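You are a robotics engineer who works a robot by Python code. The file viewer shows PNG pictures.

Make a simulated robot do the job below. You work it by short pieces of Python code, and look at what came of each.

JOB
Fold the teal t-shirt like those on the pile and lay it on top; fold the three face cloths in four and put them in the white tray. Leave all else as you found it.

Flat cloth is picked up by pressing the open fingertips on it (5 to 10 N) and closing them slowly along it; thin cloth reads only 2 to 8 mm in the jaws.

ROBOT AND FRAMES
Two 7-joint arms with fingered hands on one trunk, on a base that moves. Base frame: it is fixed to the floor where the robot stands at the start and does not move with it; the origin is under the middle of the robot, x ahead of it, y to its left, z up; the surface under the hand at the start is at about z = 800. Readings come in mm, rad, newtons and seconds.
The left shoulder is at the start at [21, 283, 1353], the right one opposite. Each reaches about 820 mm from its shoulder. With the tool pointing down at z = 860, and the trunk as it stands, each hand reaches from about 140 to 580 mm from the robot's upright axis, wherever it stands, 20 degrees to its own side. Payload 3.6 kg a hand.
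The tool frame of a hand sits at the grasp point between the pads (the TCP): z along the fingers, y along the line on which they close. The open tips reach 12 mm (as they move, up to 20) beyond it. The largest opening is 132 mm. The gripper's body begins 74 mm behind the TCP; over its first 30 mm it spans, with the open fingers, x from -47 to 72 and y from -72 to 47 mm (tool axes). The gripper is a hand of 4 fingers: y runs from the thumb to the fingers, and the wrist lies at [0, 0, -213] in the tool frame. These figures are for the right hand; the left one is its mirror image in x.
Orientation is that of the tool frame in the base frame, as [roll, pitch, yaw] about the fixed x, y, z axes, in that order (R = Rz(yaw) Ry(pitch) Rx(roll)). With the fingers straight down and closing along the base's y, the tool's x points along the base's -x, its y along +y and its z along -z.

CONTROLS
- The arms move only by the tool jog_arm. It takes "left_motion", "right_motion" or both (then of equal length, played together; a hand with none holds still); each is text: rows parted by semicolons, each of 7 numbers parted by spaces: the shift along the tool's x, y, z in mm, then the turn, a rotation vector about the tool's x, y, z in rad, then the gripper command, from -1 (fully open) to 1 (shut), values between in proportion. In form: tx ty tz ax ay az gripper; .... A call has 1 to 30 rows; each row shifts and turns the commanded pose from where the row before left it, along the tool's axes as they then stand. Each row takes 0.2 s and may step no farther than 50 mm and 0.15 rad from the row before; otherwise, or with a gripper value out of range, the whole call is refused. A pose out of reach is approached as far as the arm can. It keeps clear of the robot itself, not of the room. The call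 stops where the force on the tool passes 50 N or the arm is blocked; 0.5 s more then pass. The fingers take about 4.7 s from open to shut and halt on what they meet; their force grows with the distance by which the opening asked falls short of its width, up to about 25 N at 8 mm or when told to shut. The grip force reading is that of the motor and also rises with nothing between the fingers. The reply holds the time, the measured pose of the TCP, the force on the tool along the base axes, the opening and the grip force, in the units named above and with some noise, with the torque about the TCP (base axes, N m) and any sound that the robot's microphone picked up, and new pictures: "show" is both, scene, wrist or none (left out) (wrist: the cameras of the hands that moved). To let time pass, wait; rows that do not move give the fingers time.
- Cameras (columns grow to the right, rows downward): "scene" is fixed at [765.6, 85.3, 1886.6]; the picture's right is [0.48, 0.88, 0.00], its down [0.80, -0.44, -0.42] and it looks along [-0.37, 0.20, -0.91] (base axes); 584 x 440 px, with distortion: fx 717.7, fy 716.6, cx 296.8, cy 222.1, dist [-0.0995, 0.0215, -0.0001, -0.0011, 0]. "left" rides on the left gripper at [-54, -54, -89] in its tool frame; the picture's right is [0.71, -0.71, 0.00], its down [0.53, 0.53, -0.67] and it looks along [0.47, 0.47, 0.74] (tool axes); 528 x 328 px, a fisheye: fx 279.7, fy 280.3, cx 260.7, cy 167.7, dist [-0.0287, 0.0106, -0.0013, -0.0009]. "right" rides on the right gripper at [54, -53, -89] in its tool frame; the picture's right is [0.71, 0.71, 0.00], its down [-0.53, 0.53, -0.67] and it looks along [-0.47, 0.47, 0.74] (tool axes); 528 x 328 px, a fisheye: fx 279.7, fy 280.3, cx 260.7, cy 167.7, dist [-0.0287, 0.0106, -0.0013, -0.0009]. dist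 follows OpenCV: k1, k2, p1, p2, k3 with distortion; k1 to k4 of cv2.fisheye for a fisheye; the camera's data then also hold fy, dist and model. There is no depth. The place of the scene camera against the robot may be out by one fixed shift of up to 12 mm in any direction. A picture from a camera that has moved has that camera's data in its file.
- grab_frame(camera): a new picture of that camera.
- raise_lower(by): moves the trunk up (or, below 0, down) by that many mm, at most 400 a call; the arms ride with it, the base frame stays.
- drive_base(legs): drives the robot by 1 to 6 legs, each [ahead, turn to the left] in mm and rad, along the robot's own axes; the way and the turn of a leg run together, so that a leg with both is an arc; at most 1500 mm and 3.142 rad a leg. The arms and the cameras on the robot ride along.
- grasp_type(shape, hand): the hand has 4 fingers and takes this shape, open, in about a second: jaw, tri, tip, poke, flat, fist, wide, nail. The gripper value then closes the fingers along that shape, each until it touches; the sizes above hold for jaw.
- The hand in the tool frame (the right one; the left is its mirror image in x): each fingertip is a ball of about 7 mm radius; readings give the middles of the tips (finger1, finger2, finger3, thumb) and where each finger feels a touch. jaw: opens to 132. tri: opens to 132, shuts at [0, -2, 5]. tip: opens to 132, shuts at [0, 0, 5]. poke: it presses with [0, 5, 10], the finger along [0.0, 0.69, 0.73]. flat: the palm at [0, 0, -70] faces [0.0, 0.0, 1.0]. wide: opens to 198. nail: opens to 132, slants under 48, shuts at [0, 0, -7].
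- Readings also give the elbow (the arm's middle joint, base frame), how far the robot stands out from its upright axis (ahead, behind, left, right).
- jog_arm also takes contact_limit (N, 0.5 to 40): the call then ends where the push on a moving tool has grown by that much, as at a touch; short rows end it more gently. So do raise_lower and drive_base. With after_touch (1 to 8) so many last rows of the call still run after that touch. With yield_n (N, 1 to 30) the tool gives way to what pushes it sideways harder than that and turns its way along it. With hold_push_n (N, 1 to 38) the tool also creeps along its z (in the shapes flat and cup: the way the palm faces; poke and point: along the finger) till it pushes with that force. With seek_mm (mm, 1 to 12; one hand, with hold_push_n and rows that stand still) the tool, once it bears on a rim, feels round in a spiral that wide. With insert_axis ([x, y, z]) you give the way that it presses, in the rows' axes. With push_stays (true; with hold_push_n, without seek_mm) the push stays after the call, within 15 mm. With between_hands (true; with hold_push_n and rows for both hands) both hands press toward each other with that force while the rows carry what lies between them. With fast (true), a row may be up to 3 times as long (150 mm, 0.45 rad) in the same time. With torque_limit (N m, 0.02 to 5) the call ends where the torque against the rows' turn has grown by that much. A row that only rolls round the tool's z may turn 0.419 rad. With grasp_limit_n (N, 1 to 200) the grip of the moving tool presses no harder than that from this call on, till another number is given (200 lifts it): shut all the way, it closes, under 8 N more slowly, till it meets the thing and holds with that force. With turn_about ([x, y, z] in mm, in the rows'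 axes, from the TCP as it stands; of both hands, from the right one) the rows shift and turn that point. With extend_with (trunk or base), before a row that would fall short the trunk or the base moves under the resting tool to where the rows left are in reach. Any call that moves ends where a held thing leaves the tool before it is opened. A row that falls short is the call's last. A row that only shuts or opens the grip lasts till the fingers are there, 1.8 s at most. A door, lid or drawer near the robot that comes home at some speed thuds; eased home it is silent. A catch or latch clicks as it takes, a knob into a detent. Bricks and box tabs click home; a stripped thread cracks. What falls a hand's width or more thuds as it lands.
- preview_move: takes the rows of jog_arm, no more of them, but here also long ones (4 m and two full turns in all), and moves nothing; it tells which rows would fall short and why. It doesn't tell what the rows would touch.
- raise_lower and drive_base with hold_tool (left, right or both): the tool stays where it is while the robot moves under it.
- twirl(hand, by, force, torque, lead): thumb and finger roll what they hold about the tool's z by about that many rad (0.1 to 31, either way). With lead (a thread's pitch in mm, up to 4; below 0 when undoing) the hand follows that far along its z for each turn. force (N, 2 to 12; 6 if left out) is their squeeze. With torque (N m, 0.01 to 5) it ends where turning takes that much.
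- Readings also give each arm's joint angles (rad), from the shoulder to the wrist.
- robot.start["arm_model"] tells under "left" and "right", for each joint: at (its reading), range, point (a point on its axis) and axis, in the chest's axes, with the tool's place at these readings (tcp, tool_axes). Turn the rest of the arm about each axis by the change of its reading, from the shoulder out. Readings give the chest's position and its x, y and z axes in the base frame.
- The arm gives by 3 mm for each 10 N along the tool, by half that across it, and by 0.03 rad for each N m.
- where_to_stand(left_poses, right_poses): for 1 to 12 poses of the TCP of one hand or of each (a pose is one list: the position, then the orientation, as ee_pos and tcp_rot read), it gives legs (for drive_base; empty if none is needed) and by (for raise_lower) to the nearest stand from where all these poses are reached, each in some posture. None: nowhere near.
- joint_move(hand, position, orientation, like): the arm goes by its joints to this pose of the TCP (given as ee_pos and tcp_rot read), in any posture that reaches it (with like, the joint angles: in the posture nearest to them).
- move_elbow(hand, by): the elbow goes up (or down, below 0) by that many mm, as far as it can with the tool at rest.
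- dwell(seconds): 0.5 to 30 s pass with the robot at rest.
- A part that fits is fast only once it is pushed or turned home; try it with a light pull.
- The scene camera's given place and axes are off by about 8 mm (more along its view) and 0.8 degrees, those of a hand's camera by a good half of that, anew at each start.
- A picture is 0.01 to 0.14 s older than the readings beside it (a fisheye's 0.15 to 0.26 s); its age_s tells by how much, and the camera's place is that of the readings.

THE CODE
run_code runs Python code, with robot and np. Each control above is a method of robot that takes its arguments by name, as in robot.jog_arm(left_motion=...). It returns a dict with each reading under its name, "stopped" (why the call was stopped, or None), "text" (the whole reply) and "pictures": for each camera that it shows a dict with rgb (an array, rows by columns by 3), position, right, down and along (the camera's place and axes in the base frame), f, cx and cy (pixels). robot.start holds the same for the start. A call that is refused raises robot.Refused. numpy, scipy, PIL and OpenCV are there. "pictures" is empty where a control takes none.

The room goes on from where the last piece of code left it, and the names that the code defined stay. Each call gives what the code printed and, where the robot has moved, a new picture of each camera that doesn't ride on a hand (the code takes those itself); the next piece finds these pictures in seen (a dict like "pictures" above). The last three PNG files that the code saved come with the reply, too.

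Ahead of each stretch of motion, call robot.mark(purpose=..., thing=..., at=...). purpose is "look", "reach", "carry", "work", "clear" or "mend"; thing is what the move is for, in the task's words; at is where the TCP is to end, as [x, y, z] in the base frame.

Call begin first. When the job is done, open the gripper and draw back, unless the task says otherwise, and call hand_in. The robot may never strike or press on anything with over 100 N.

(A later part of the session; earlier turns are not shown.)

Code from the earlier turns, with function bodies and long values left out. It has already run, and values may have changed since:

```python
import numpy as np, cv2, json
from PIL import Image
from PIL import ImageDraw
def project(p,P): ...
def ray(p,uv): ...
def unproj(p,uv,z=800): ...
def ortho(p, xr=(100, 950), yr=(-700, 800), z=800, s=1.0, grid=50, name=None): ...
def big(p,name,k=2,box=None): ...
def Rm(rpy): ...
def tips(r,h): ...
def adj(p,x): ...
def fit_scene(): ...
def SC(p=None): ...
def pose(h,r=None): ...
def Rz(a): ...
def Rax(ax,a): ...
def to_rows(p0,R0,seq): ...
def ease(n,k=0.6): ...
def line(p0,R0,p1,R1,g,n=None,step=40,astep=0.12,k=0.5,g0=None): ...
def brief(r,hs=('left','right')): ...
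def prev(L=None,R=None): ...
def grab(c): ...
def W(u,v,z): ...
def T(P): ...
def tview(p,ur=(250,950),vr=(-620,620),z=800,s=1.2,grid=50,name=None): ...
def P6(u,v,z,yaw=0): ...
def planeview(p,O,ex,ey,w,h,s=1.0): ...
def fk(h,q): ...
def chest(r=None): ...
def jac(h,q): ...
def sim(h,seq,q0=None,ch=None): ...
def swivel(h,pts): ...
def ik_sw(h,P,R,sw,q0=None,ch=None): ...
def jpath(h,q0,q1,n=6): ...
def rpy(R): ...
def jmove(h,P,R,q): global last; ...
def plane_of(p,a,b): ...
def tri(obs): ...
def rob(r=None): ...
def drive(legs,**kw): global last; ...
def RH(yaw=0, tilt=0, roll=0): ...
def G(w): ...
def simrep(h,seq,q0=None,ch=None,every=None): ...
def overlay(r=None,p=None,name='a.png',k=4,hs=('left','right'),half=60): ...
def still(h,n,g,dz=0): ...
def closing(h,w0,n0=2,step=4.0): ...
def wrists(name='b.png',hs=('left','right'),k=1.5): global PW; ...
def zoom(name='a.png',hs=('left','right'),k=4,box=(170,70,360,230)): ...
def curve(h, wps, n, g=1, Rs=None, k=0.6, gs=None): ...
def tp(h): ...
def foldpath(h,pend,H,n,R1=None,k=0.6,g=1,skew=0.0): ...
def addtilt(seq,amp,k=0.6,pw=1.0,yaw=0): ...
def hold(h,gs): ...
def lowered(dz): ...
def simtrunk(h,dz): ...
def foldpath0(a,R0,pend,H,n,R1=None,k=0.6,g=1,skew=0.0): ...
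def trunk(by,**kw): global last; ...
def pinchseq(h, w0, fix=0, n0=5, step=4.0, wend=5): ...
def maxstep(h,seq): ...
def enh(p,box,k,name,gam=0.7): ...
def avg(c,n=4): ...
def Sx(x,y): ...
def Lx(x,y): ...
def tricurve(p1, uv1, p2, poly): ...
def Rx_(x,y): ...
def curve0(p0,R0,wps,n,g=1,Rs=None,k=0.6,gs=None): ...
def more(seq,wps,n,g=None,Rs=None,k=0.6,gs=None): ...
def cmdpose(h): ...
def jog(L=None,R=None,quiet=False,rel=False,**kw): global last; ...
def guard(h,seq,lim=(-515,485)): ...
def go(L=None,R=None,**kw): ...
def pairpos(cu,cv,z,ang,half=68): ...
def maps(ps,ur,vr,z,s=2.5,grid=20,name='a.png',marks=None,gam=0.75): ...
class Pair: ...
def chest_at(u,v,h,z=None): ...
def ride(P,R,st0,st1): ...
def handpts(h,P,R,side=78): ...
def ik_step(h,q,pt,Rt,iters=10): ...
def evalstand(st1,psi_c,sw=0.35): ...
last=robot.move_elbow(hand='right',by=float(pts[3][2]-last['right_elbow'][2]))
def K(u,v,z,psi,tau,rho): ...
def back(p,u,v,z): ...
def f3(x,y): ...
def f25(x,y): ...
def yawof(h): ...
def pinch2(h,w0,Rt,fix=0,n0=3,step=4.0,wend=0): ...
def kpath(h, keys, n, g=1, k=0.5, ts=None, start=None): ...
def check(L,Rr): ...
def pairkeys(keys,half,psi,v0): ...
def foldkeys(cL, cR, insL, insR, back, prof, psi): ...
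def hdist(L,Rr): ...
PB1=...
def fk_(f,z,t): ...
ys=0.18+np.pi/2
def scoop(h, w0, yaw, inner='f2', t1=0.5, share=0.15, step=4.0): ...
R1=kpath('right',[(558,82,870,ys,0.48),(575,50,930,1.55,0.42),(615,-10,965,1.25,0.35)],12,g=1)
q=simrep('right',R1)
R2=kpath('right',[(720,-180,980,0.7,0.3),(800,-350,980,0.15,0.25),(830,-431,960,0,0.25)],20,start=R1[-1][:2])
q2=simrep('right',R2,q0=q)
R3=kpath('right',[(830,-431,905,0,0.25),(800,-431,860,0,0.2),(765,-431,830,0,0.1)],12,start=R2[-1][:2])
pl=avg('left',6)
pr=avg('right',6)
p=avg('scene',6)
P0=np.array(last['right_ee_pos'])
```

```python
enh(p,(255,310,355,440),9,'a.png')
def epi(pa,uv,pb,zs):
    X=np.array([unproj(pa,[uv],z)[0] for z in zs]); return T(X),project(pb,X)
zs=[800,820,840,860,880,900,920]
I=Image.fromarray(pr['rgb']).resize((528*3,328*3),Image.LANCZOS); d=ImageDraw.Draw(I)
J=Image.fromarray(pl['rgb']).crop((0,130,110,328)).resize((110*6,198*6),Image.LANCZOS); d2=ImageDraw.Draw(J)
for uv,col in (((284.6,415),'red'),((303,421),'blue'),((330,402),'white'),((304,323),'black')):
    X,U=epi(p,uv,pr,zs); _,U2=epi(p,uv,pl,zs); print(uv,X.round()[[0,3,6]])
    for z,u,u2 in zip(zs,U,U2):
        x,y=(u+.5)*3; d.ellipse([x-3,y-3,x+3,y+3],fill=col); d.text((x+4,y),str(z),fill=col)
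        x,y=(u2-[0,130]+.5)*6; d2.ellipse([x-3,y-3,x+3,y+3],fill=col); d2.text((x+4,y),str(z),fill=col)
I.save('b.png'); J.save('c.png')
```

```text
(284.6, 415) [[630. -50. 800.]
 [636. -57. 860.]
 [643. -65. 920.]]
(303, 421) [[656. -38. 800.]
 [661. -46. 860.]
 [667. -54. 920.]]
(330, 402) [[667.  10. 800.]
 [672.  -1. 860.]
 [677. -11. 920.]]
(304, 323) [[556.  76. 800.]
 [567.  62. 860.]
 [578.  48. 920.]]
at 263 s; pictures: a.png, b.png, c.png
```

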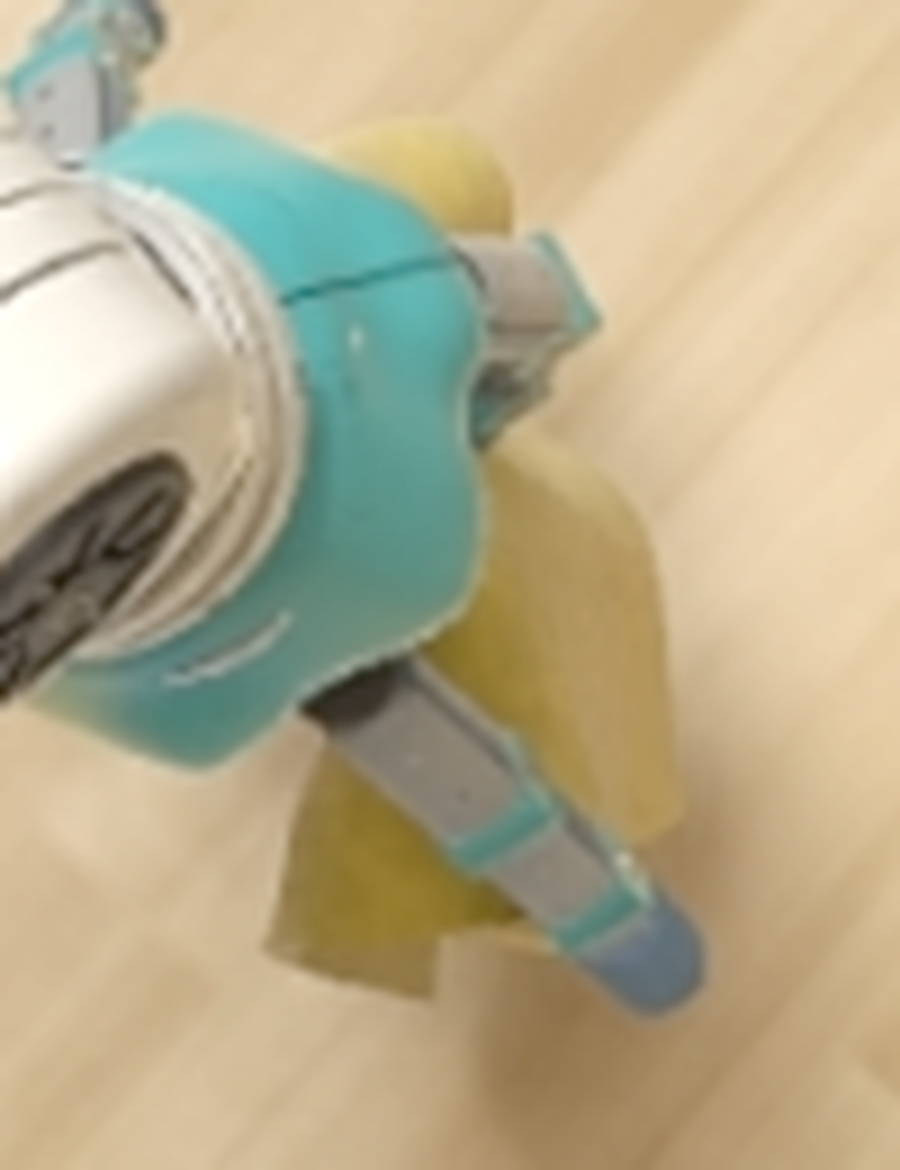

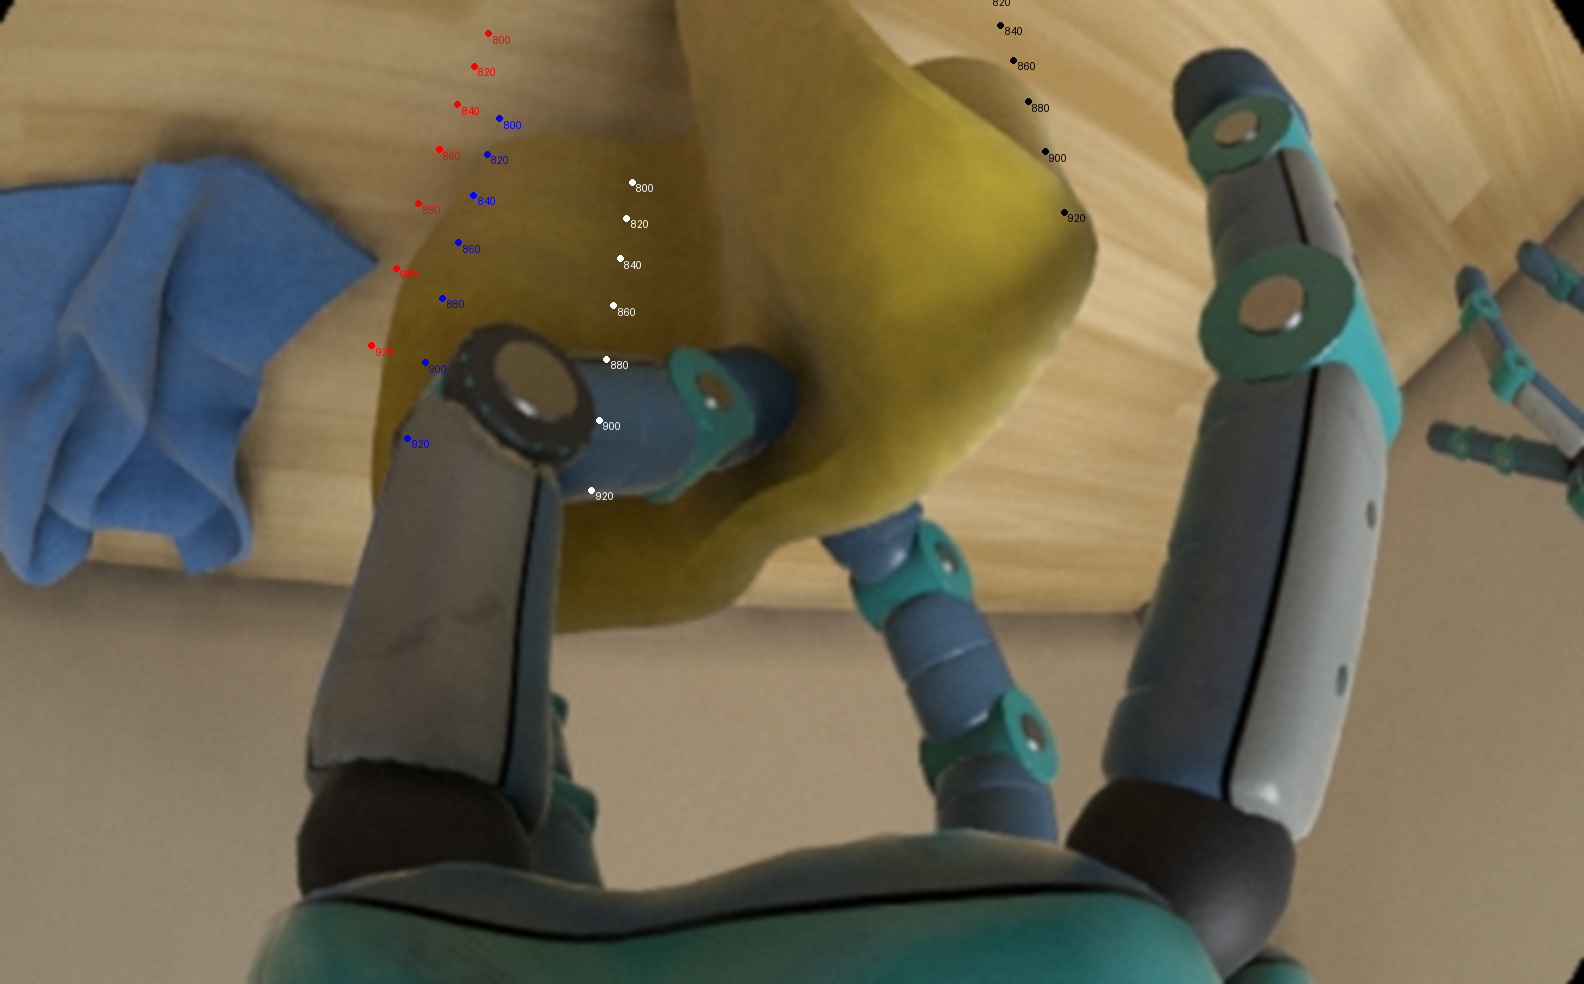

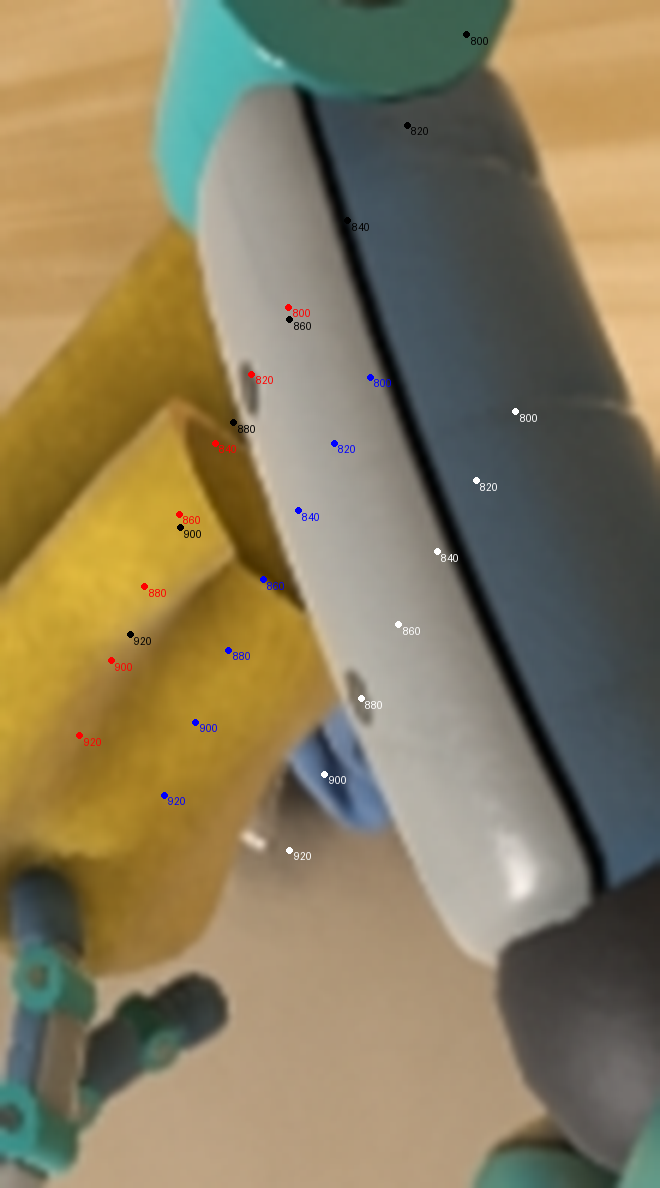

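```python
def jsim(h,q0,q1,n=12):
    cp,cR=chest(); o=[]
    for s in np.linspace(0,1,n):
        pp,Rr_,pts,_=fk(h,np.array(q0)*(1-s)+np.array(q1)*s); o.append(np.r_[T(cp+cR@pp),T(cp+cR@pts[3])])
    return np.array(o).round()
Y=np.pi/2
Pt,Rt=W(789,-330,1030),RH(Y,0.3,-0.15)
keys=[(789,-335,975,Y,0.3,-0.12),(789,-350,950,Y,0.28,-0.1),(789,-380,930,Y,0.25,-0.08),(789,-420,902,Y,0.2,-0.05),(789,-450,873,Y,0.1,0),(789,-466,845,Y,0.05,0)]
R3=kpath('right',keys,22,start=(Pt,Rt))
for sw in (0,0.2,0.3,0.4,0.5):
    qq,e,pts=ik_sw('right',Pt,Rt,sw); print(sw,round(e,1),T(pts[3]).round(),qq.round(2)); simrep('right',R3,q0=qq)
qq,e,pts=ik_sw('right',Pt,Rt,0.2); print(jsim('right',last['right_joint angles'],qq))
print(np.array([handpts('right',r[0],r[1])[1] for r in R3]).round()[::3])
```

```text
0 1.5 [ 512. -442. 1084.] [ 0.62  0.42  0.22  1.52  0.59 -1.96 -1.18]
right n 22 maxerr 0.0 elbow v -482.0 -442.0 z min 1068.0 end elbow [ 501. -481. 1084.] margins [1.66 0.8  2.35 0.89 2.27 0.06 1.49]
0.2 0.0 [ 513. -446. 1085.] [ 0.62  0.43  0.2   1.52  0.61 -1.95 -1.16]
right n 22 maxerr 0.0 elbow v -485.0 -447.0 z min 1069.0 end elbow [ 501. -483. 1085.] margins [1.66 0.82 2.37 0.89 2.25 0.07 1.5 ]
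0.3 0.0 [ 514. -464. 1092.] [ 0.61  0.5   0.13  1.52  0.71 -1.91 -1.1 ]
right n 22 maxerr 0.0 elbow v -496.0 -464.0 z min 1075.0 end elbow [ 502. -493. 1090.] margins [1.66 0.88 2.44 0.89 2.16 0.11 1.54]
0.4 0.0 [ 515. -481. 1099.] [ 0.6   0.56  0.06  1.52  0.79 -1.86 -1.04]
right n 22 maxerr 0.0 elbow v -507.0 -481.0 z min 1083.0 end elbow [ 503. -501. 1095.] margins [1.65 0.94 2.49 0.89 2.07 0.16 1.57]
0.5 0.0 [ 517. -497. 1109.] [ 0.6   0.63 -0.02  1.52  0.88 -1.81 -1.  ]
right n 22 maxerr 0.0 elbow v -518.0 -495.0 z min 1091.0 end elbow [ 505. -509. 1101.] margins [1.65 1.   2.41 0.89 1.99 0.21 1.61]
[[ 614.  -10.  968.  549. -362. 1127.]
 [ 641.  -23.  983.  547. -368. 1123.]
 [ 667.  -40.  997.  545. -375. 1119.]
 [ 692.  -61. 1008.  543. -382. 1115.]
 [ 715.  -86. 1018.  540. -389. 1112.]
 [ 736. -115. 1025.  537. -397. 1108.]
 [ 753. -146. 1030.  534. -405. 1104.]
 [ 768. -180. 1034.  531. -413. 1100.]
 [ 779. -216. 1035.  527. -421. 1096.]
 [ 786. -254. 1035.  523. -429. 1093.]
 [ 789. -292. 1033.  518. -438. 1089.]
 [ 789. -330. 1030.  513. -446. 1085.]]
[[ 758. -392. 1225.]
 [ 761. -394. 1199.]
 [ 765. -400. 1167.]
 [ 770. -423. 1142.]
 [ 776. -451. 1121.]
 [ 783. -468. 1099.]
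 [ 789. -474. 1077.]
 [ 789. -477. 1058.]]
at 263 s; pictures: none, as the robot has not moved
```

```python
qq,e,pts=ik_sw('right',Pt,Rt,0.3)
jmove('right',Pt,Rt,qq)
pr=avg('right',4); big(pr,'b.png',3)
p=avg('scene',4); PK=p; enh(p,(40,320,220,440),7,'a.png')
```

```text
t 265.3 stopped: None
  right [854.8, -40.3, 1029.6] [2.838, 0.143, -2.84] F [0.3, -0.1, 0.0] open 18.5 gf 25.3 elbow [644.2, -265.8, 1094.1]
  q [0.606, 0.52, 0.108, 1.525, 0.737, -1.897, -1.079]
at 267 s; pictures: scene, b.png, a.png
```

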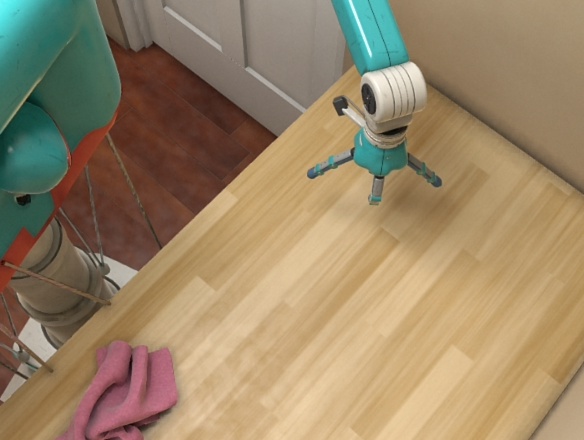

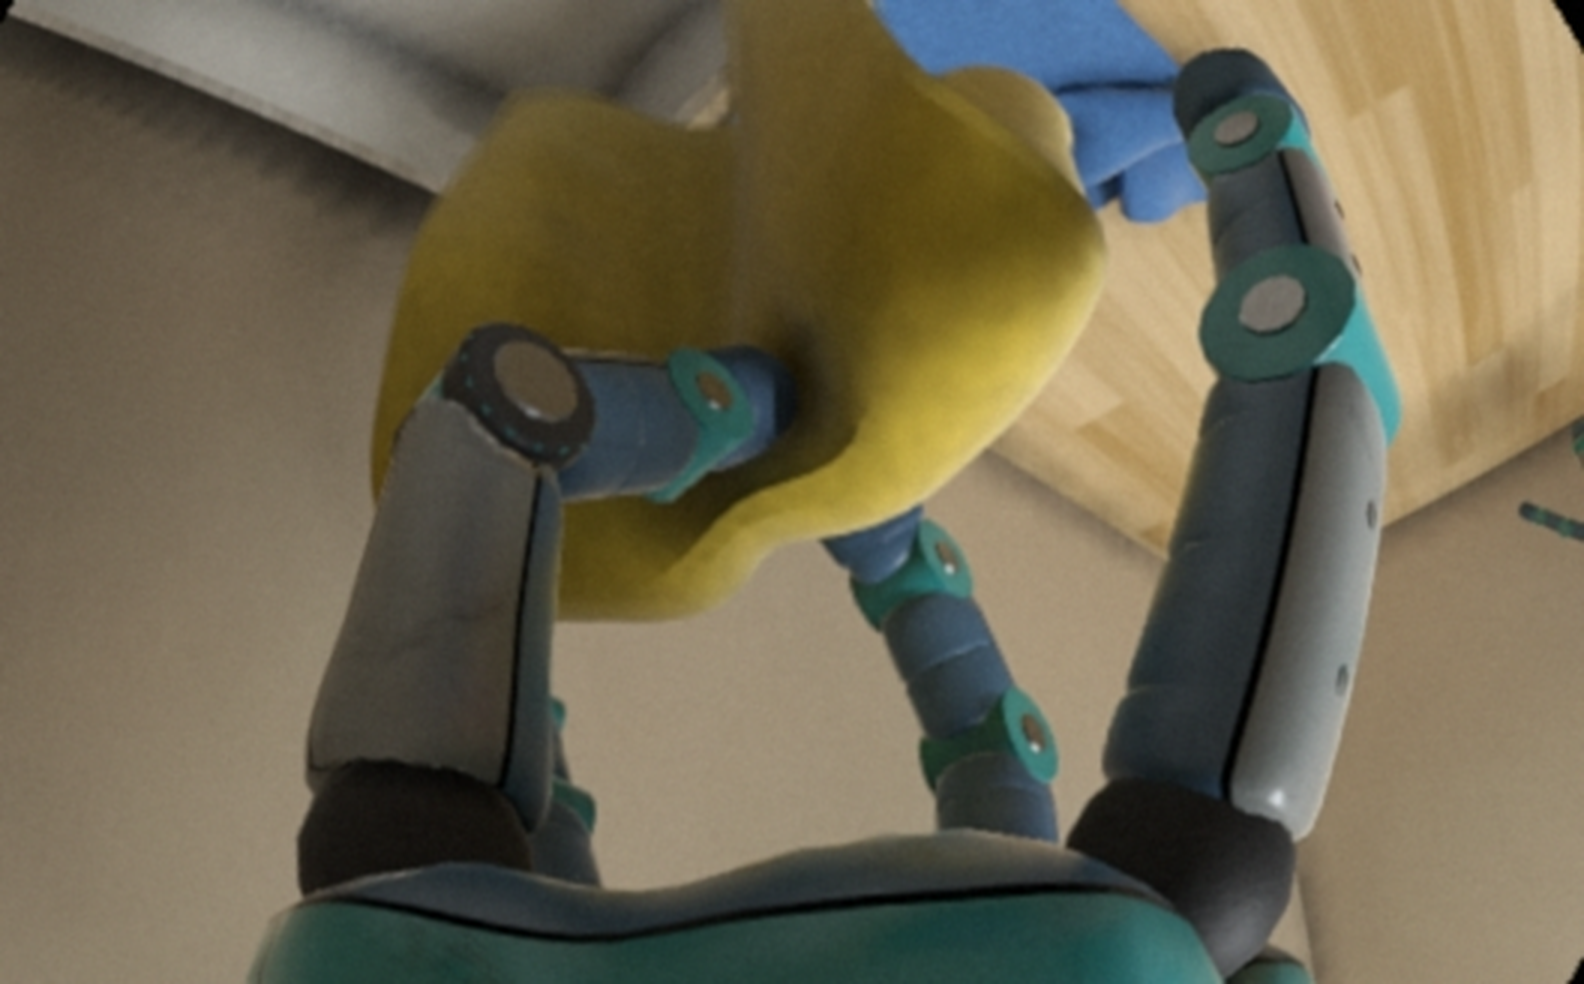

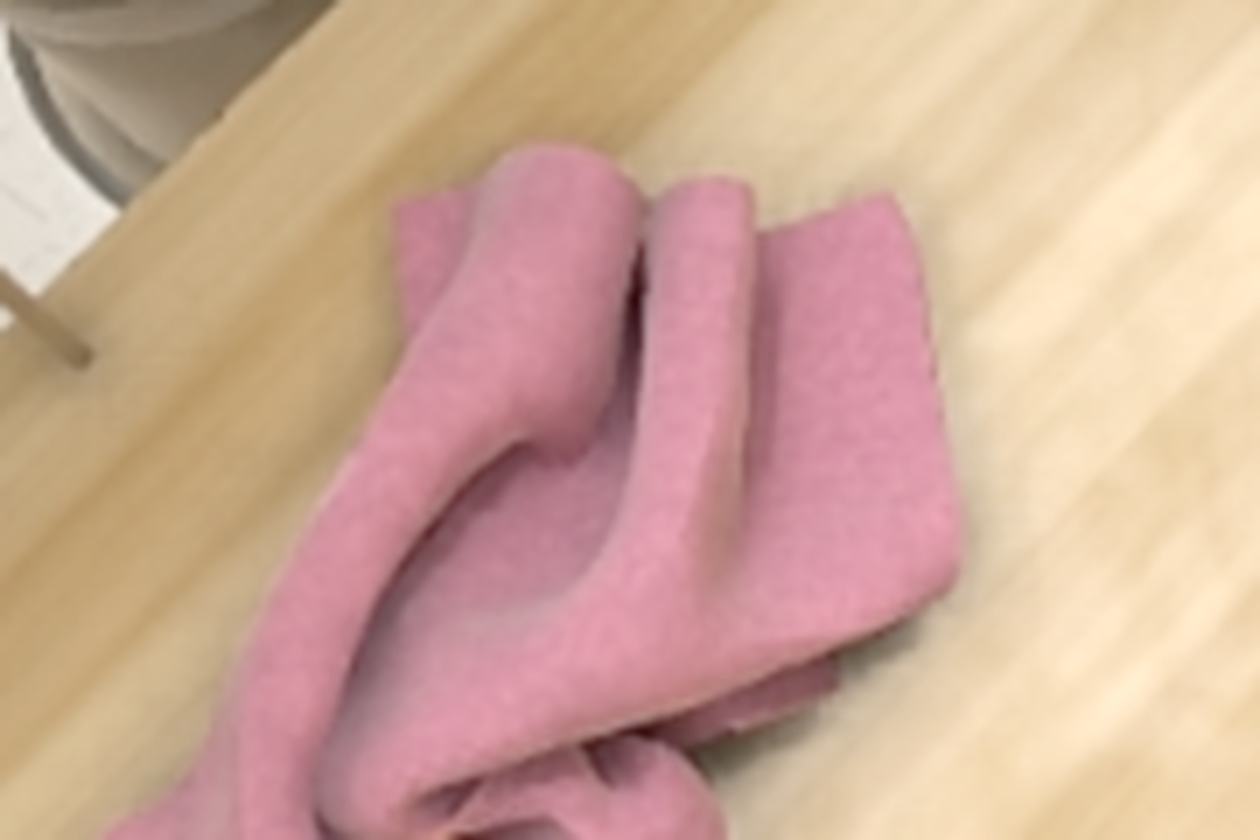

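```python
for z in (845,855,865,875):
    print(z,T(unproj(pr,[(12,8),(140,61)],z)).round(),T(unproj(PB1,[(80,240),(190,260)],z)).round())
R3=kpath('right',keys[:4],15)
if check(None,R3):
    go(None,R3)
    pr=avg('right',4); big(pr,'b.png',3)
```

```text
845 [[ 922. -524.  845.]
 [ 919. -357.  845.]] [[ 929. -483.  845.]
 [ 934. -325.  845.]]
855 [[ 914. -520.  855.]
 [ 911. -359.  855.]] [[ 911. -470.  855.]
 [ 915. -322.  855.]]
865 [[ 906. -515.  865.]
 [ 903. -361.  865.]] [[ 892. -457.  865.]
 [ 896. -319.  865.]]
875 [[ 898. -510.  875.]
 [ 895. -363.  875.]] [[ 873. -444.  875.]
 [ 877. -316.  875.]]
right n 15 maxerr 0.0 elbow v -499.0 -469.0 z min 1078.0 end elbow [ 492. -499. 1084.] margins [1.65 0.9  2.46 1.   2.13 0.13 1.64]
   (np.float64(14.9), np.float64(0.015))
every row is in reach
t 270.7 stopped: None
  right [ 788.9 -420.4  902.2] F [-0.2 -0.7  0. ] open 18.3 gf 24.9 elbow [ 493. -509. 1089.]
at 271 s; pictures: scene, b.png
```

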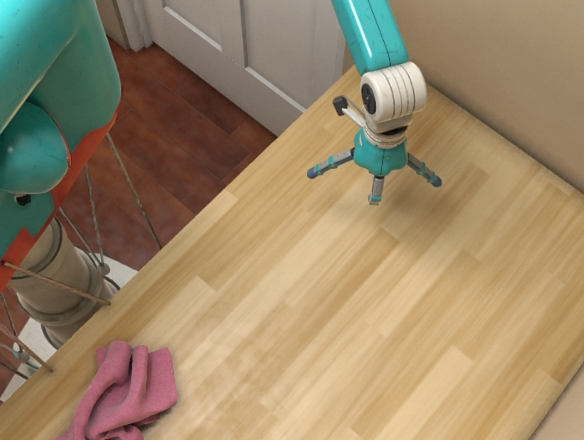

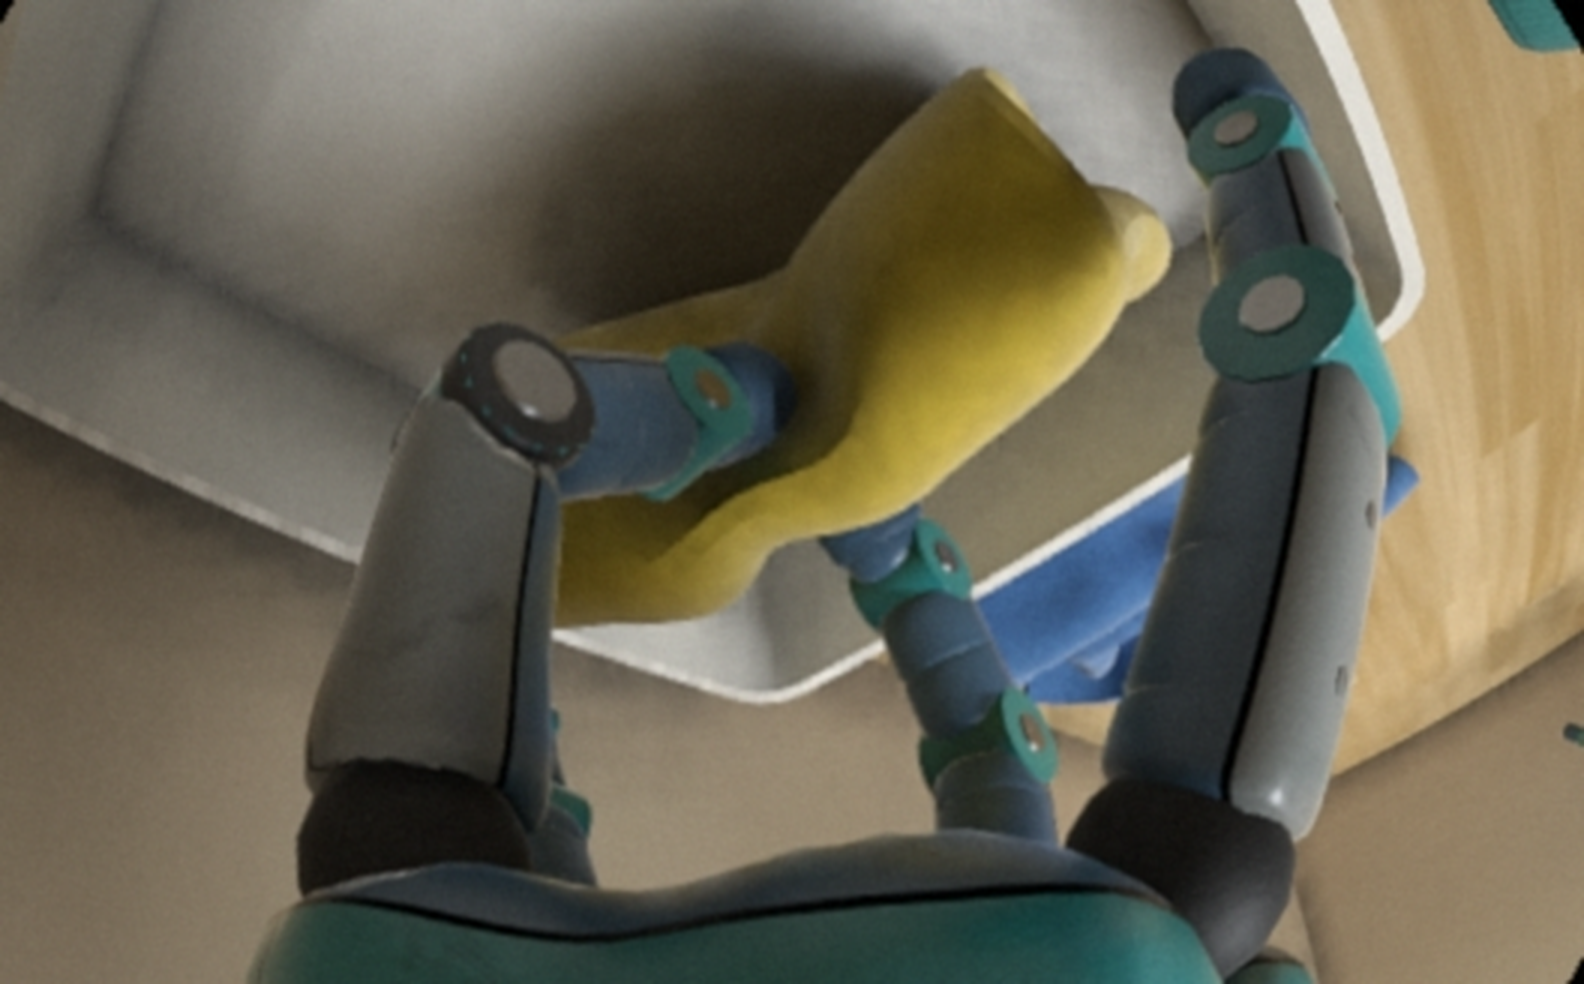

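```python
R3=kpath('right',[(791,-443,875,Y,0.12,0),(792,-455,850,Y,0.06,0)],9)
if check(None,R3):
    go(None,R3)
    pr=avg('right',4); big(pr,'b.png',3)
    tview(pr,ur=(660,930),vr=(-570,-290),z=812,s=2.5,grid=20,name='a.png')
```

```text
right n 9 maxerr 0.0 elbow v -509.0 -498.0 z min 1090.0 end elbow [ 506. -498. 1096.] margins [1.66 1.02 2.48 0.91 2.1  0.37 1.59]
   (np.float64(8.8), np.float64(0.023))
every row is in reach
t 273.3 stopped: None
  right [ 792.  -454.5  850.2] F [-0.  -0.4  0.3] open 18.3 gf 24.9 elbow [ 505. -500. 1096.]
at 273 s; pictures: scene, b.png, a.png
```

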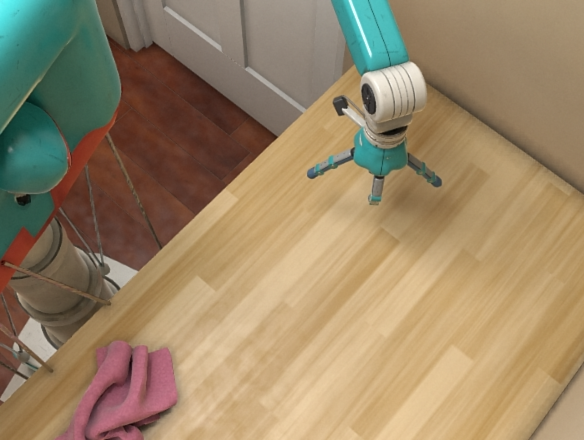

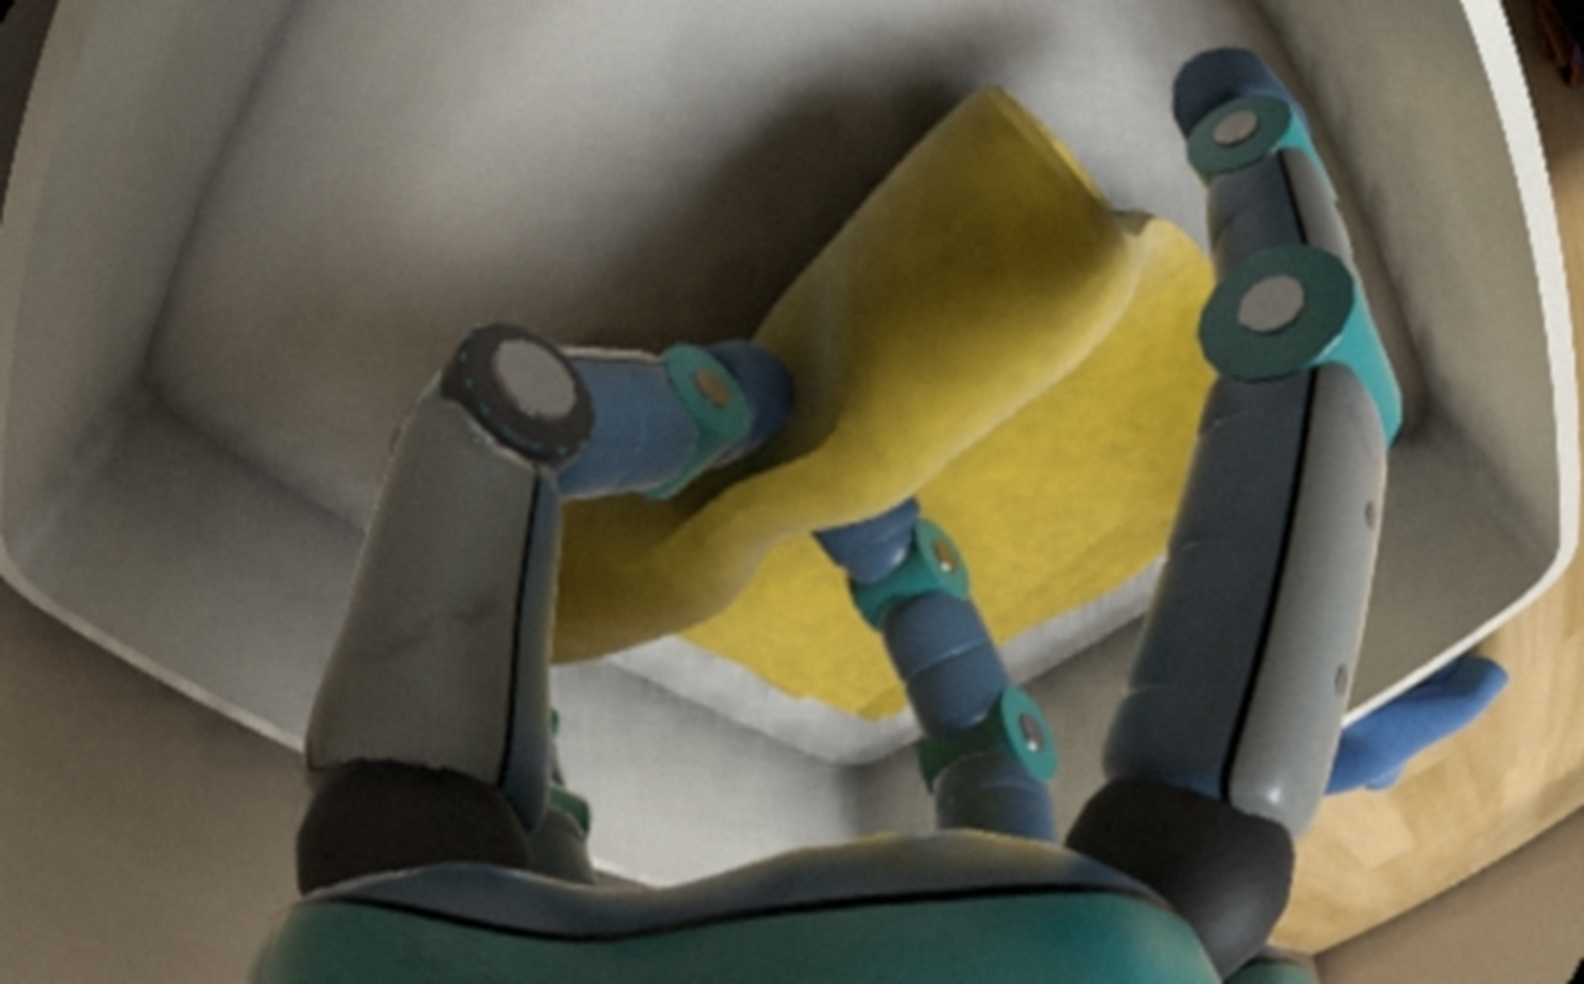

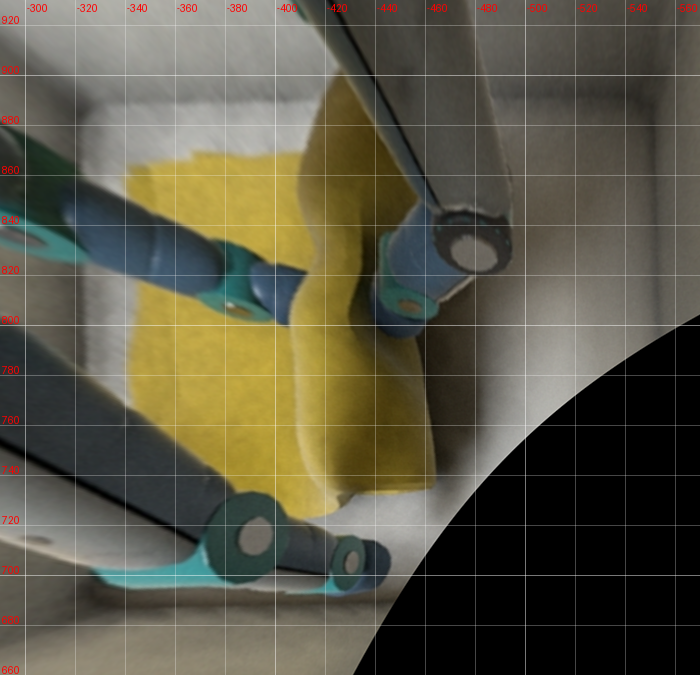

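```python
enh(pr,(200,120,440,260),6,'c.png')
R3=kpath('right',[(792,-448,840,Y,0.06,0),(792,-439,834,Y,0.06,0)],6)
if check(None,R3):
    go(None,R3)
    pr=avg('right',4); enh(pr,(150,10,470,270),5,'b.png')
    tview(pr,ur=(660,930),vr=(-570,-290),z=818,s=2.5,grid=20,name='a.png')
```

```text
right n 6 maxerr 0.0 elbow v -497.0 -486.0 z min 1093.0 end elbow [ 508. -486. 1093.] margins [1.71 0.98 2.46 0.86 2.19 0.49 1.59]
   (np.float64(4.7), np.float64(0.002))
every row is in reach
t 274.8 stopped: None
  right [ 791.8 -439.3  834.8] F [ 0.2 -0.8  2.2] open 18.5 gf 25.6 elbow [ 507. -488. 1093.]
at 275 s; pictures: scene, c.png, b.png, a.png
```

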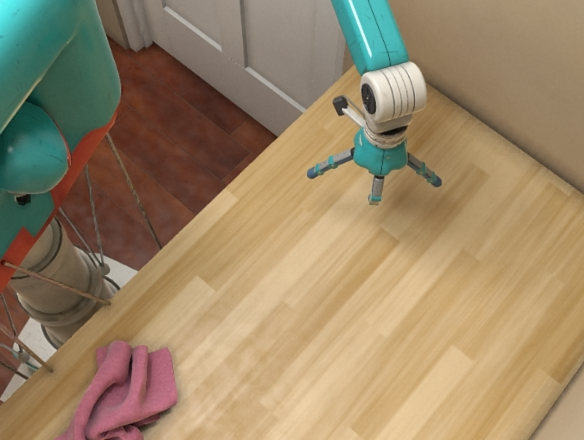

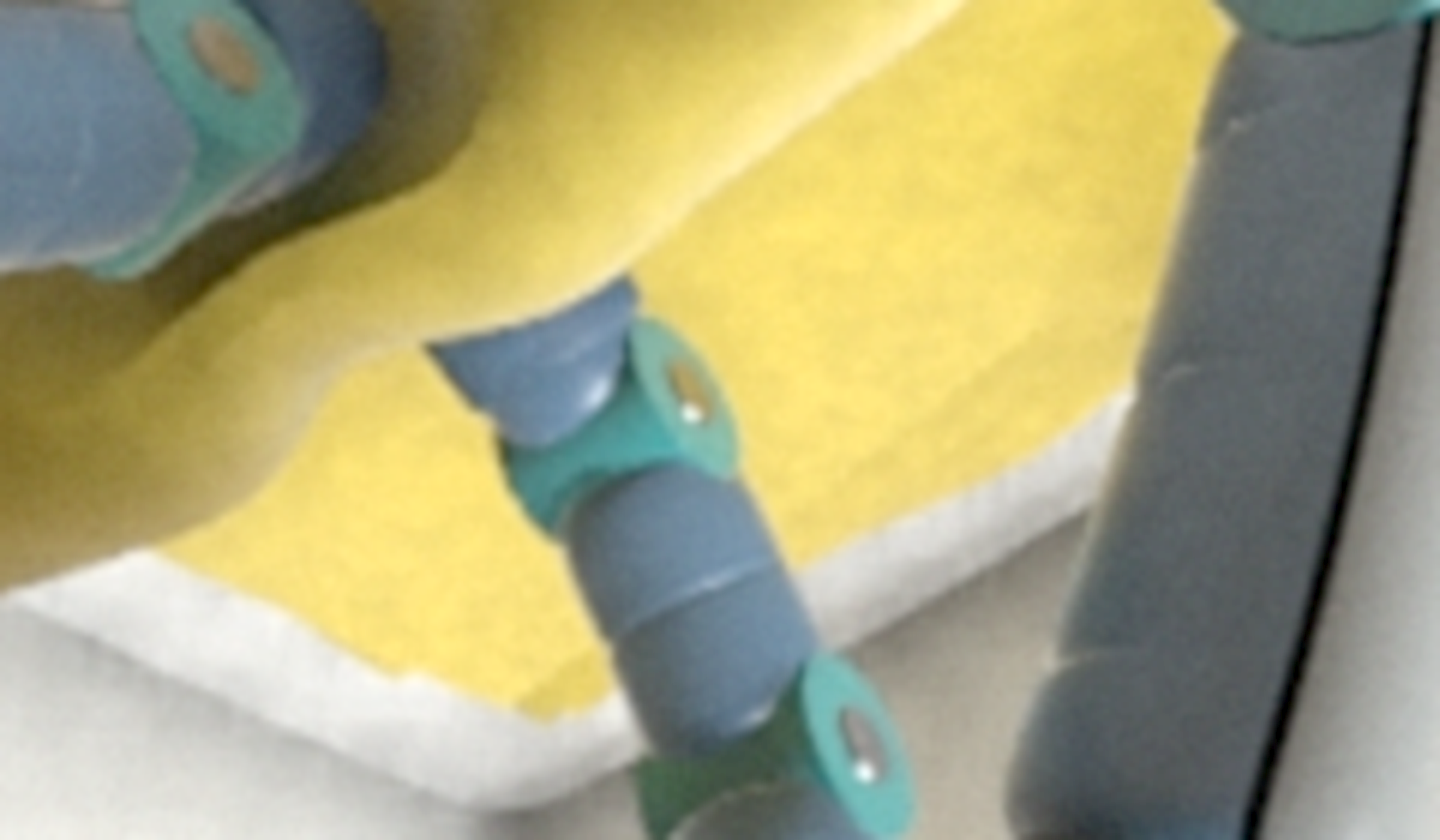

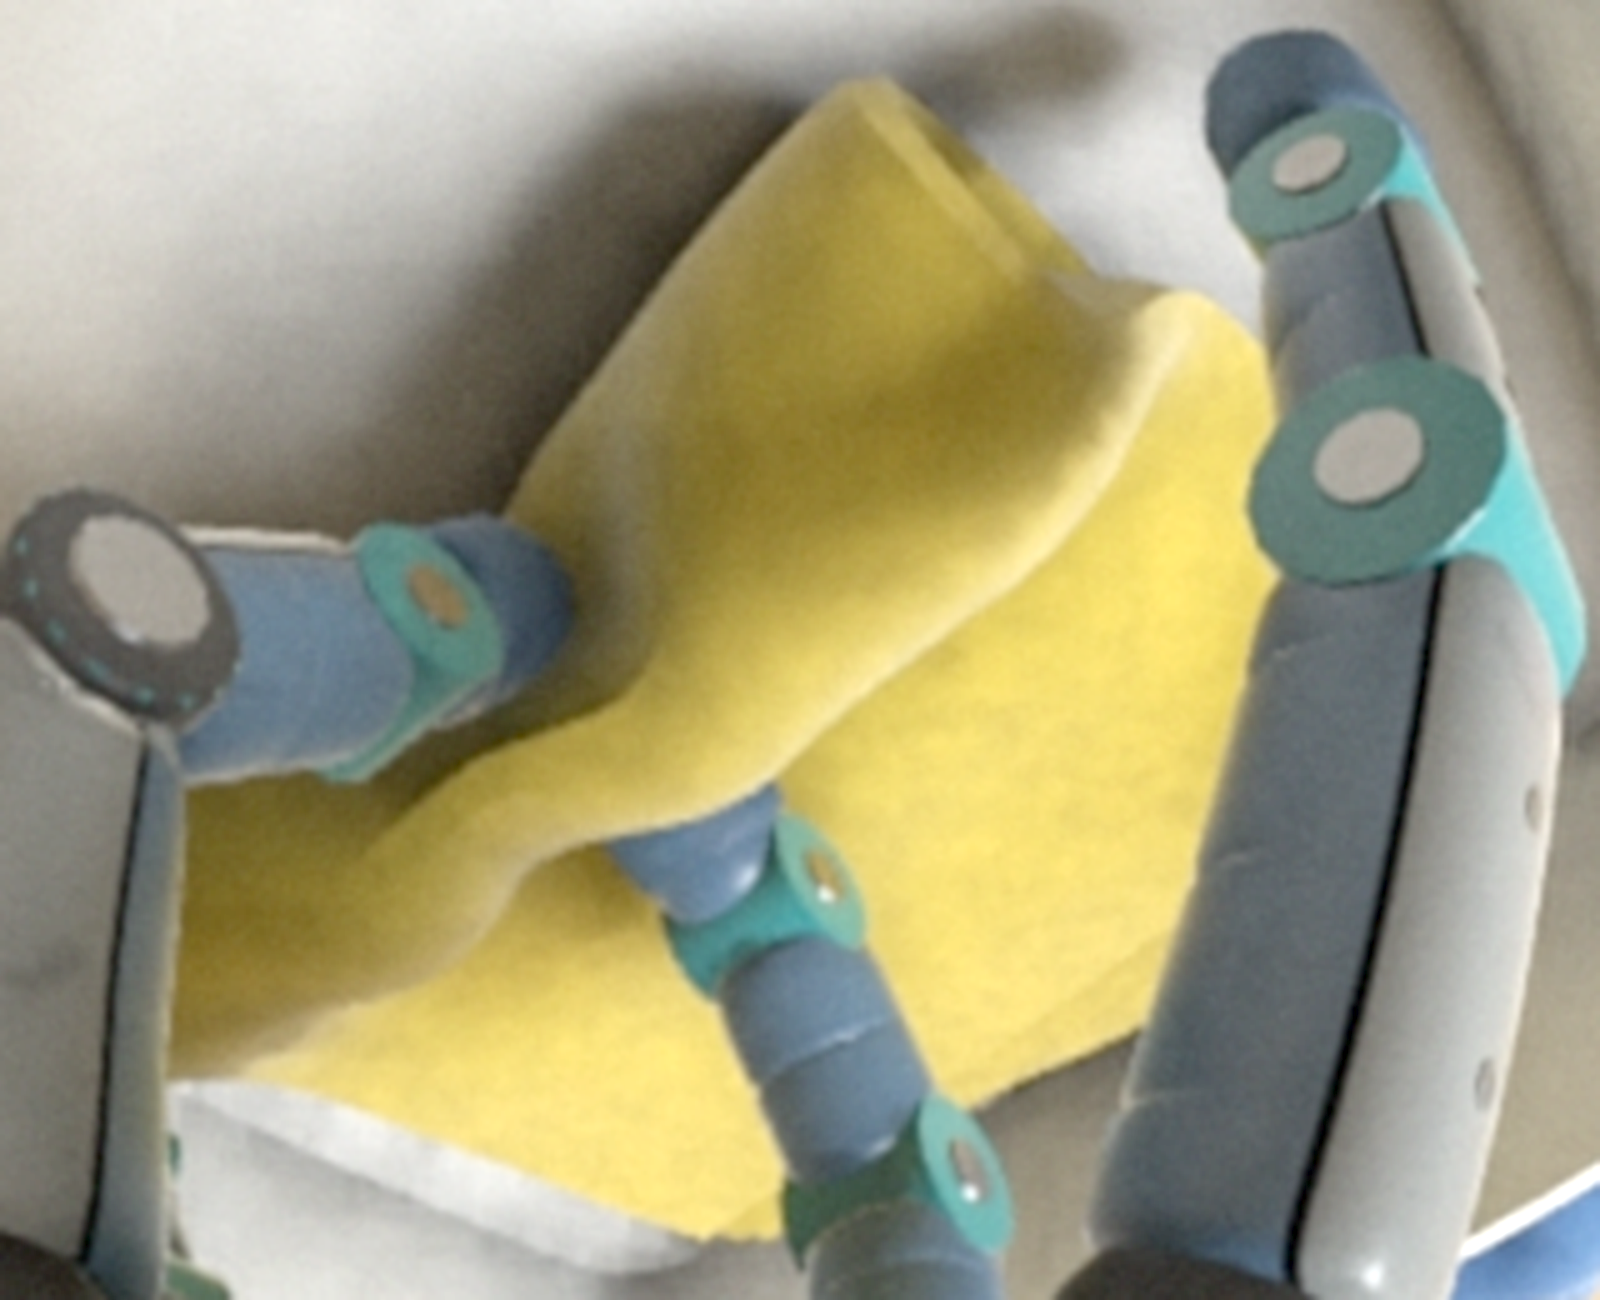

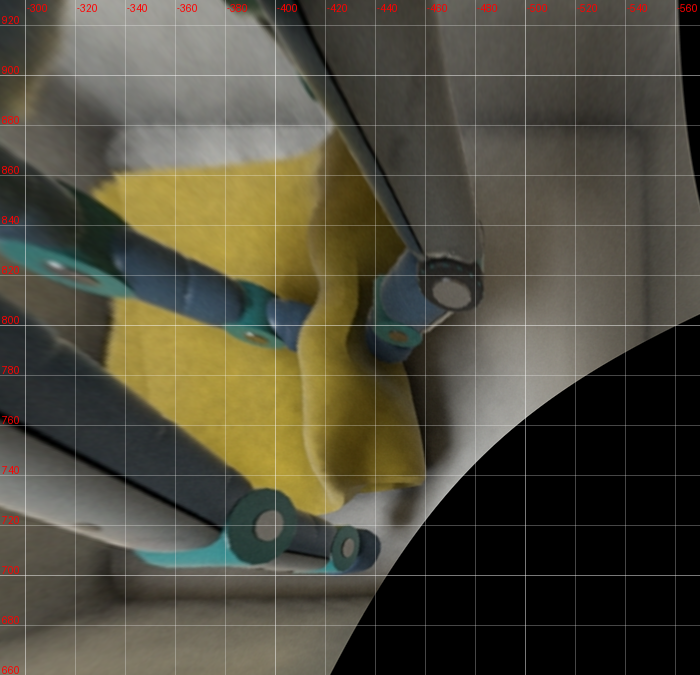

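```python
R3=kpath('right',[(792,-433,838,Y,0.06,0),(792,-425,838,Y,0.06,0)],5)
if check(None,R3):
    go(None,R3)
    pr=avg('right',4); enh(pr,(150,10,470,290),4,'b.png')
    tview(pr,ur=(660,930),vr=(-570,-290),z=822,s=2.5,grid=20,name='a.png')
```

```text
right n 5 maxerr 0.0 elbow v -486.0 -481.0 z min 1092.0 end elbow [ 509. -481. 1092.] margins [1.72 0.97 2.45 0.87 2.21 0.51 1.61]
   (np.float64(3.6), np.float64(0.002))
every row is in reach
t 276.4 stopped: None
  right [ 792.6 -424.8  837.5] F [-0.3 -0.8  1. ] open 18.3 gf 24.6 elbow [ 509. -481. 1092.]
at 276 s; pictures: scene, b.png, a.png
```

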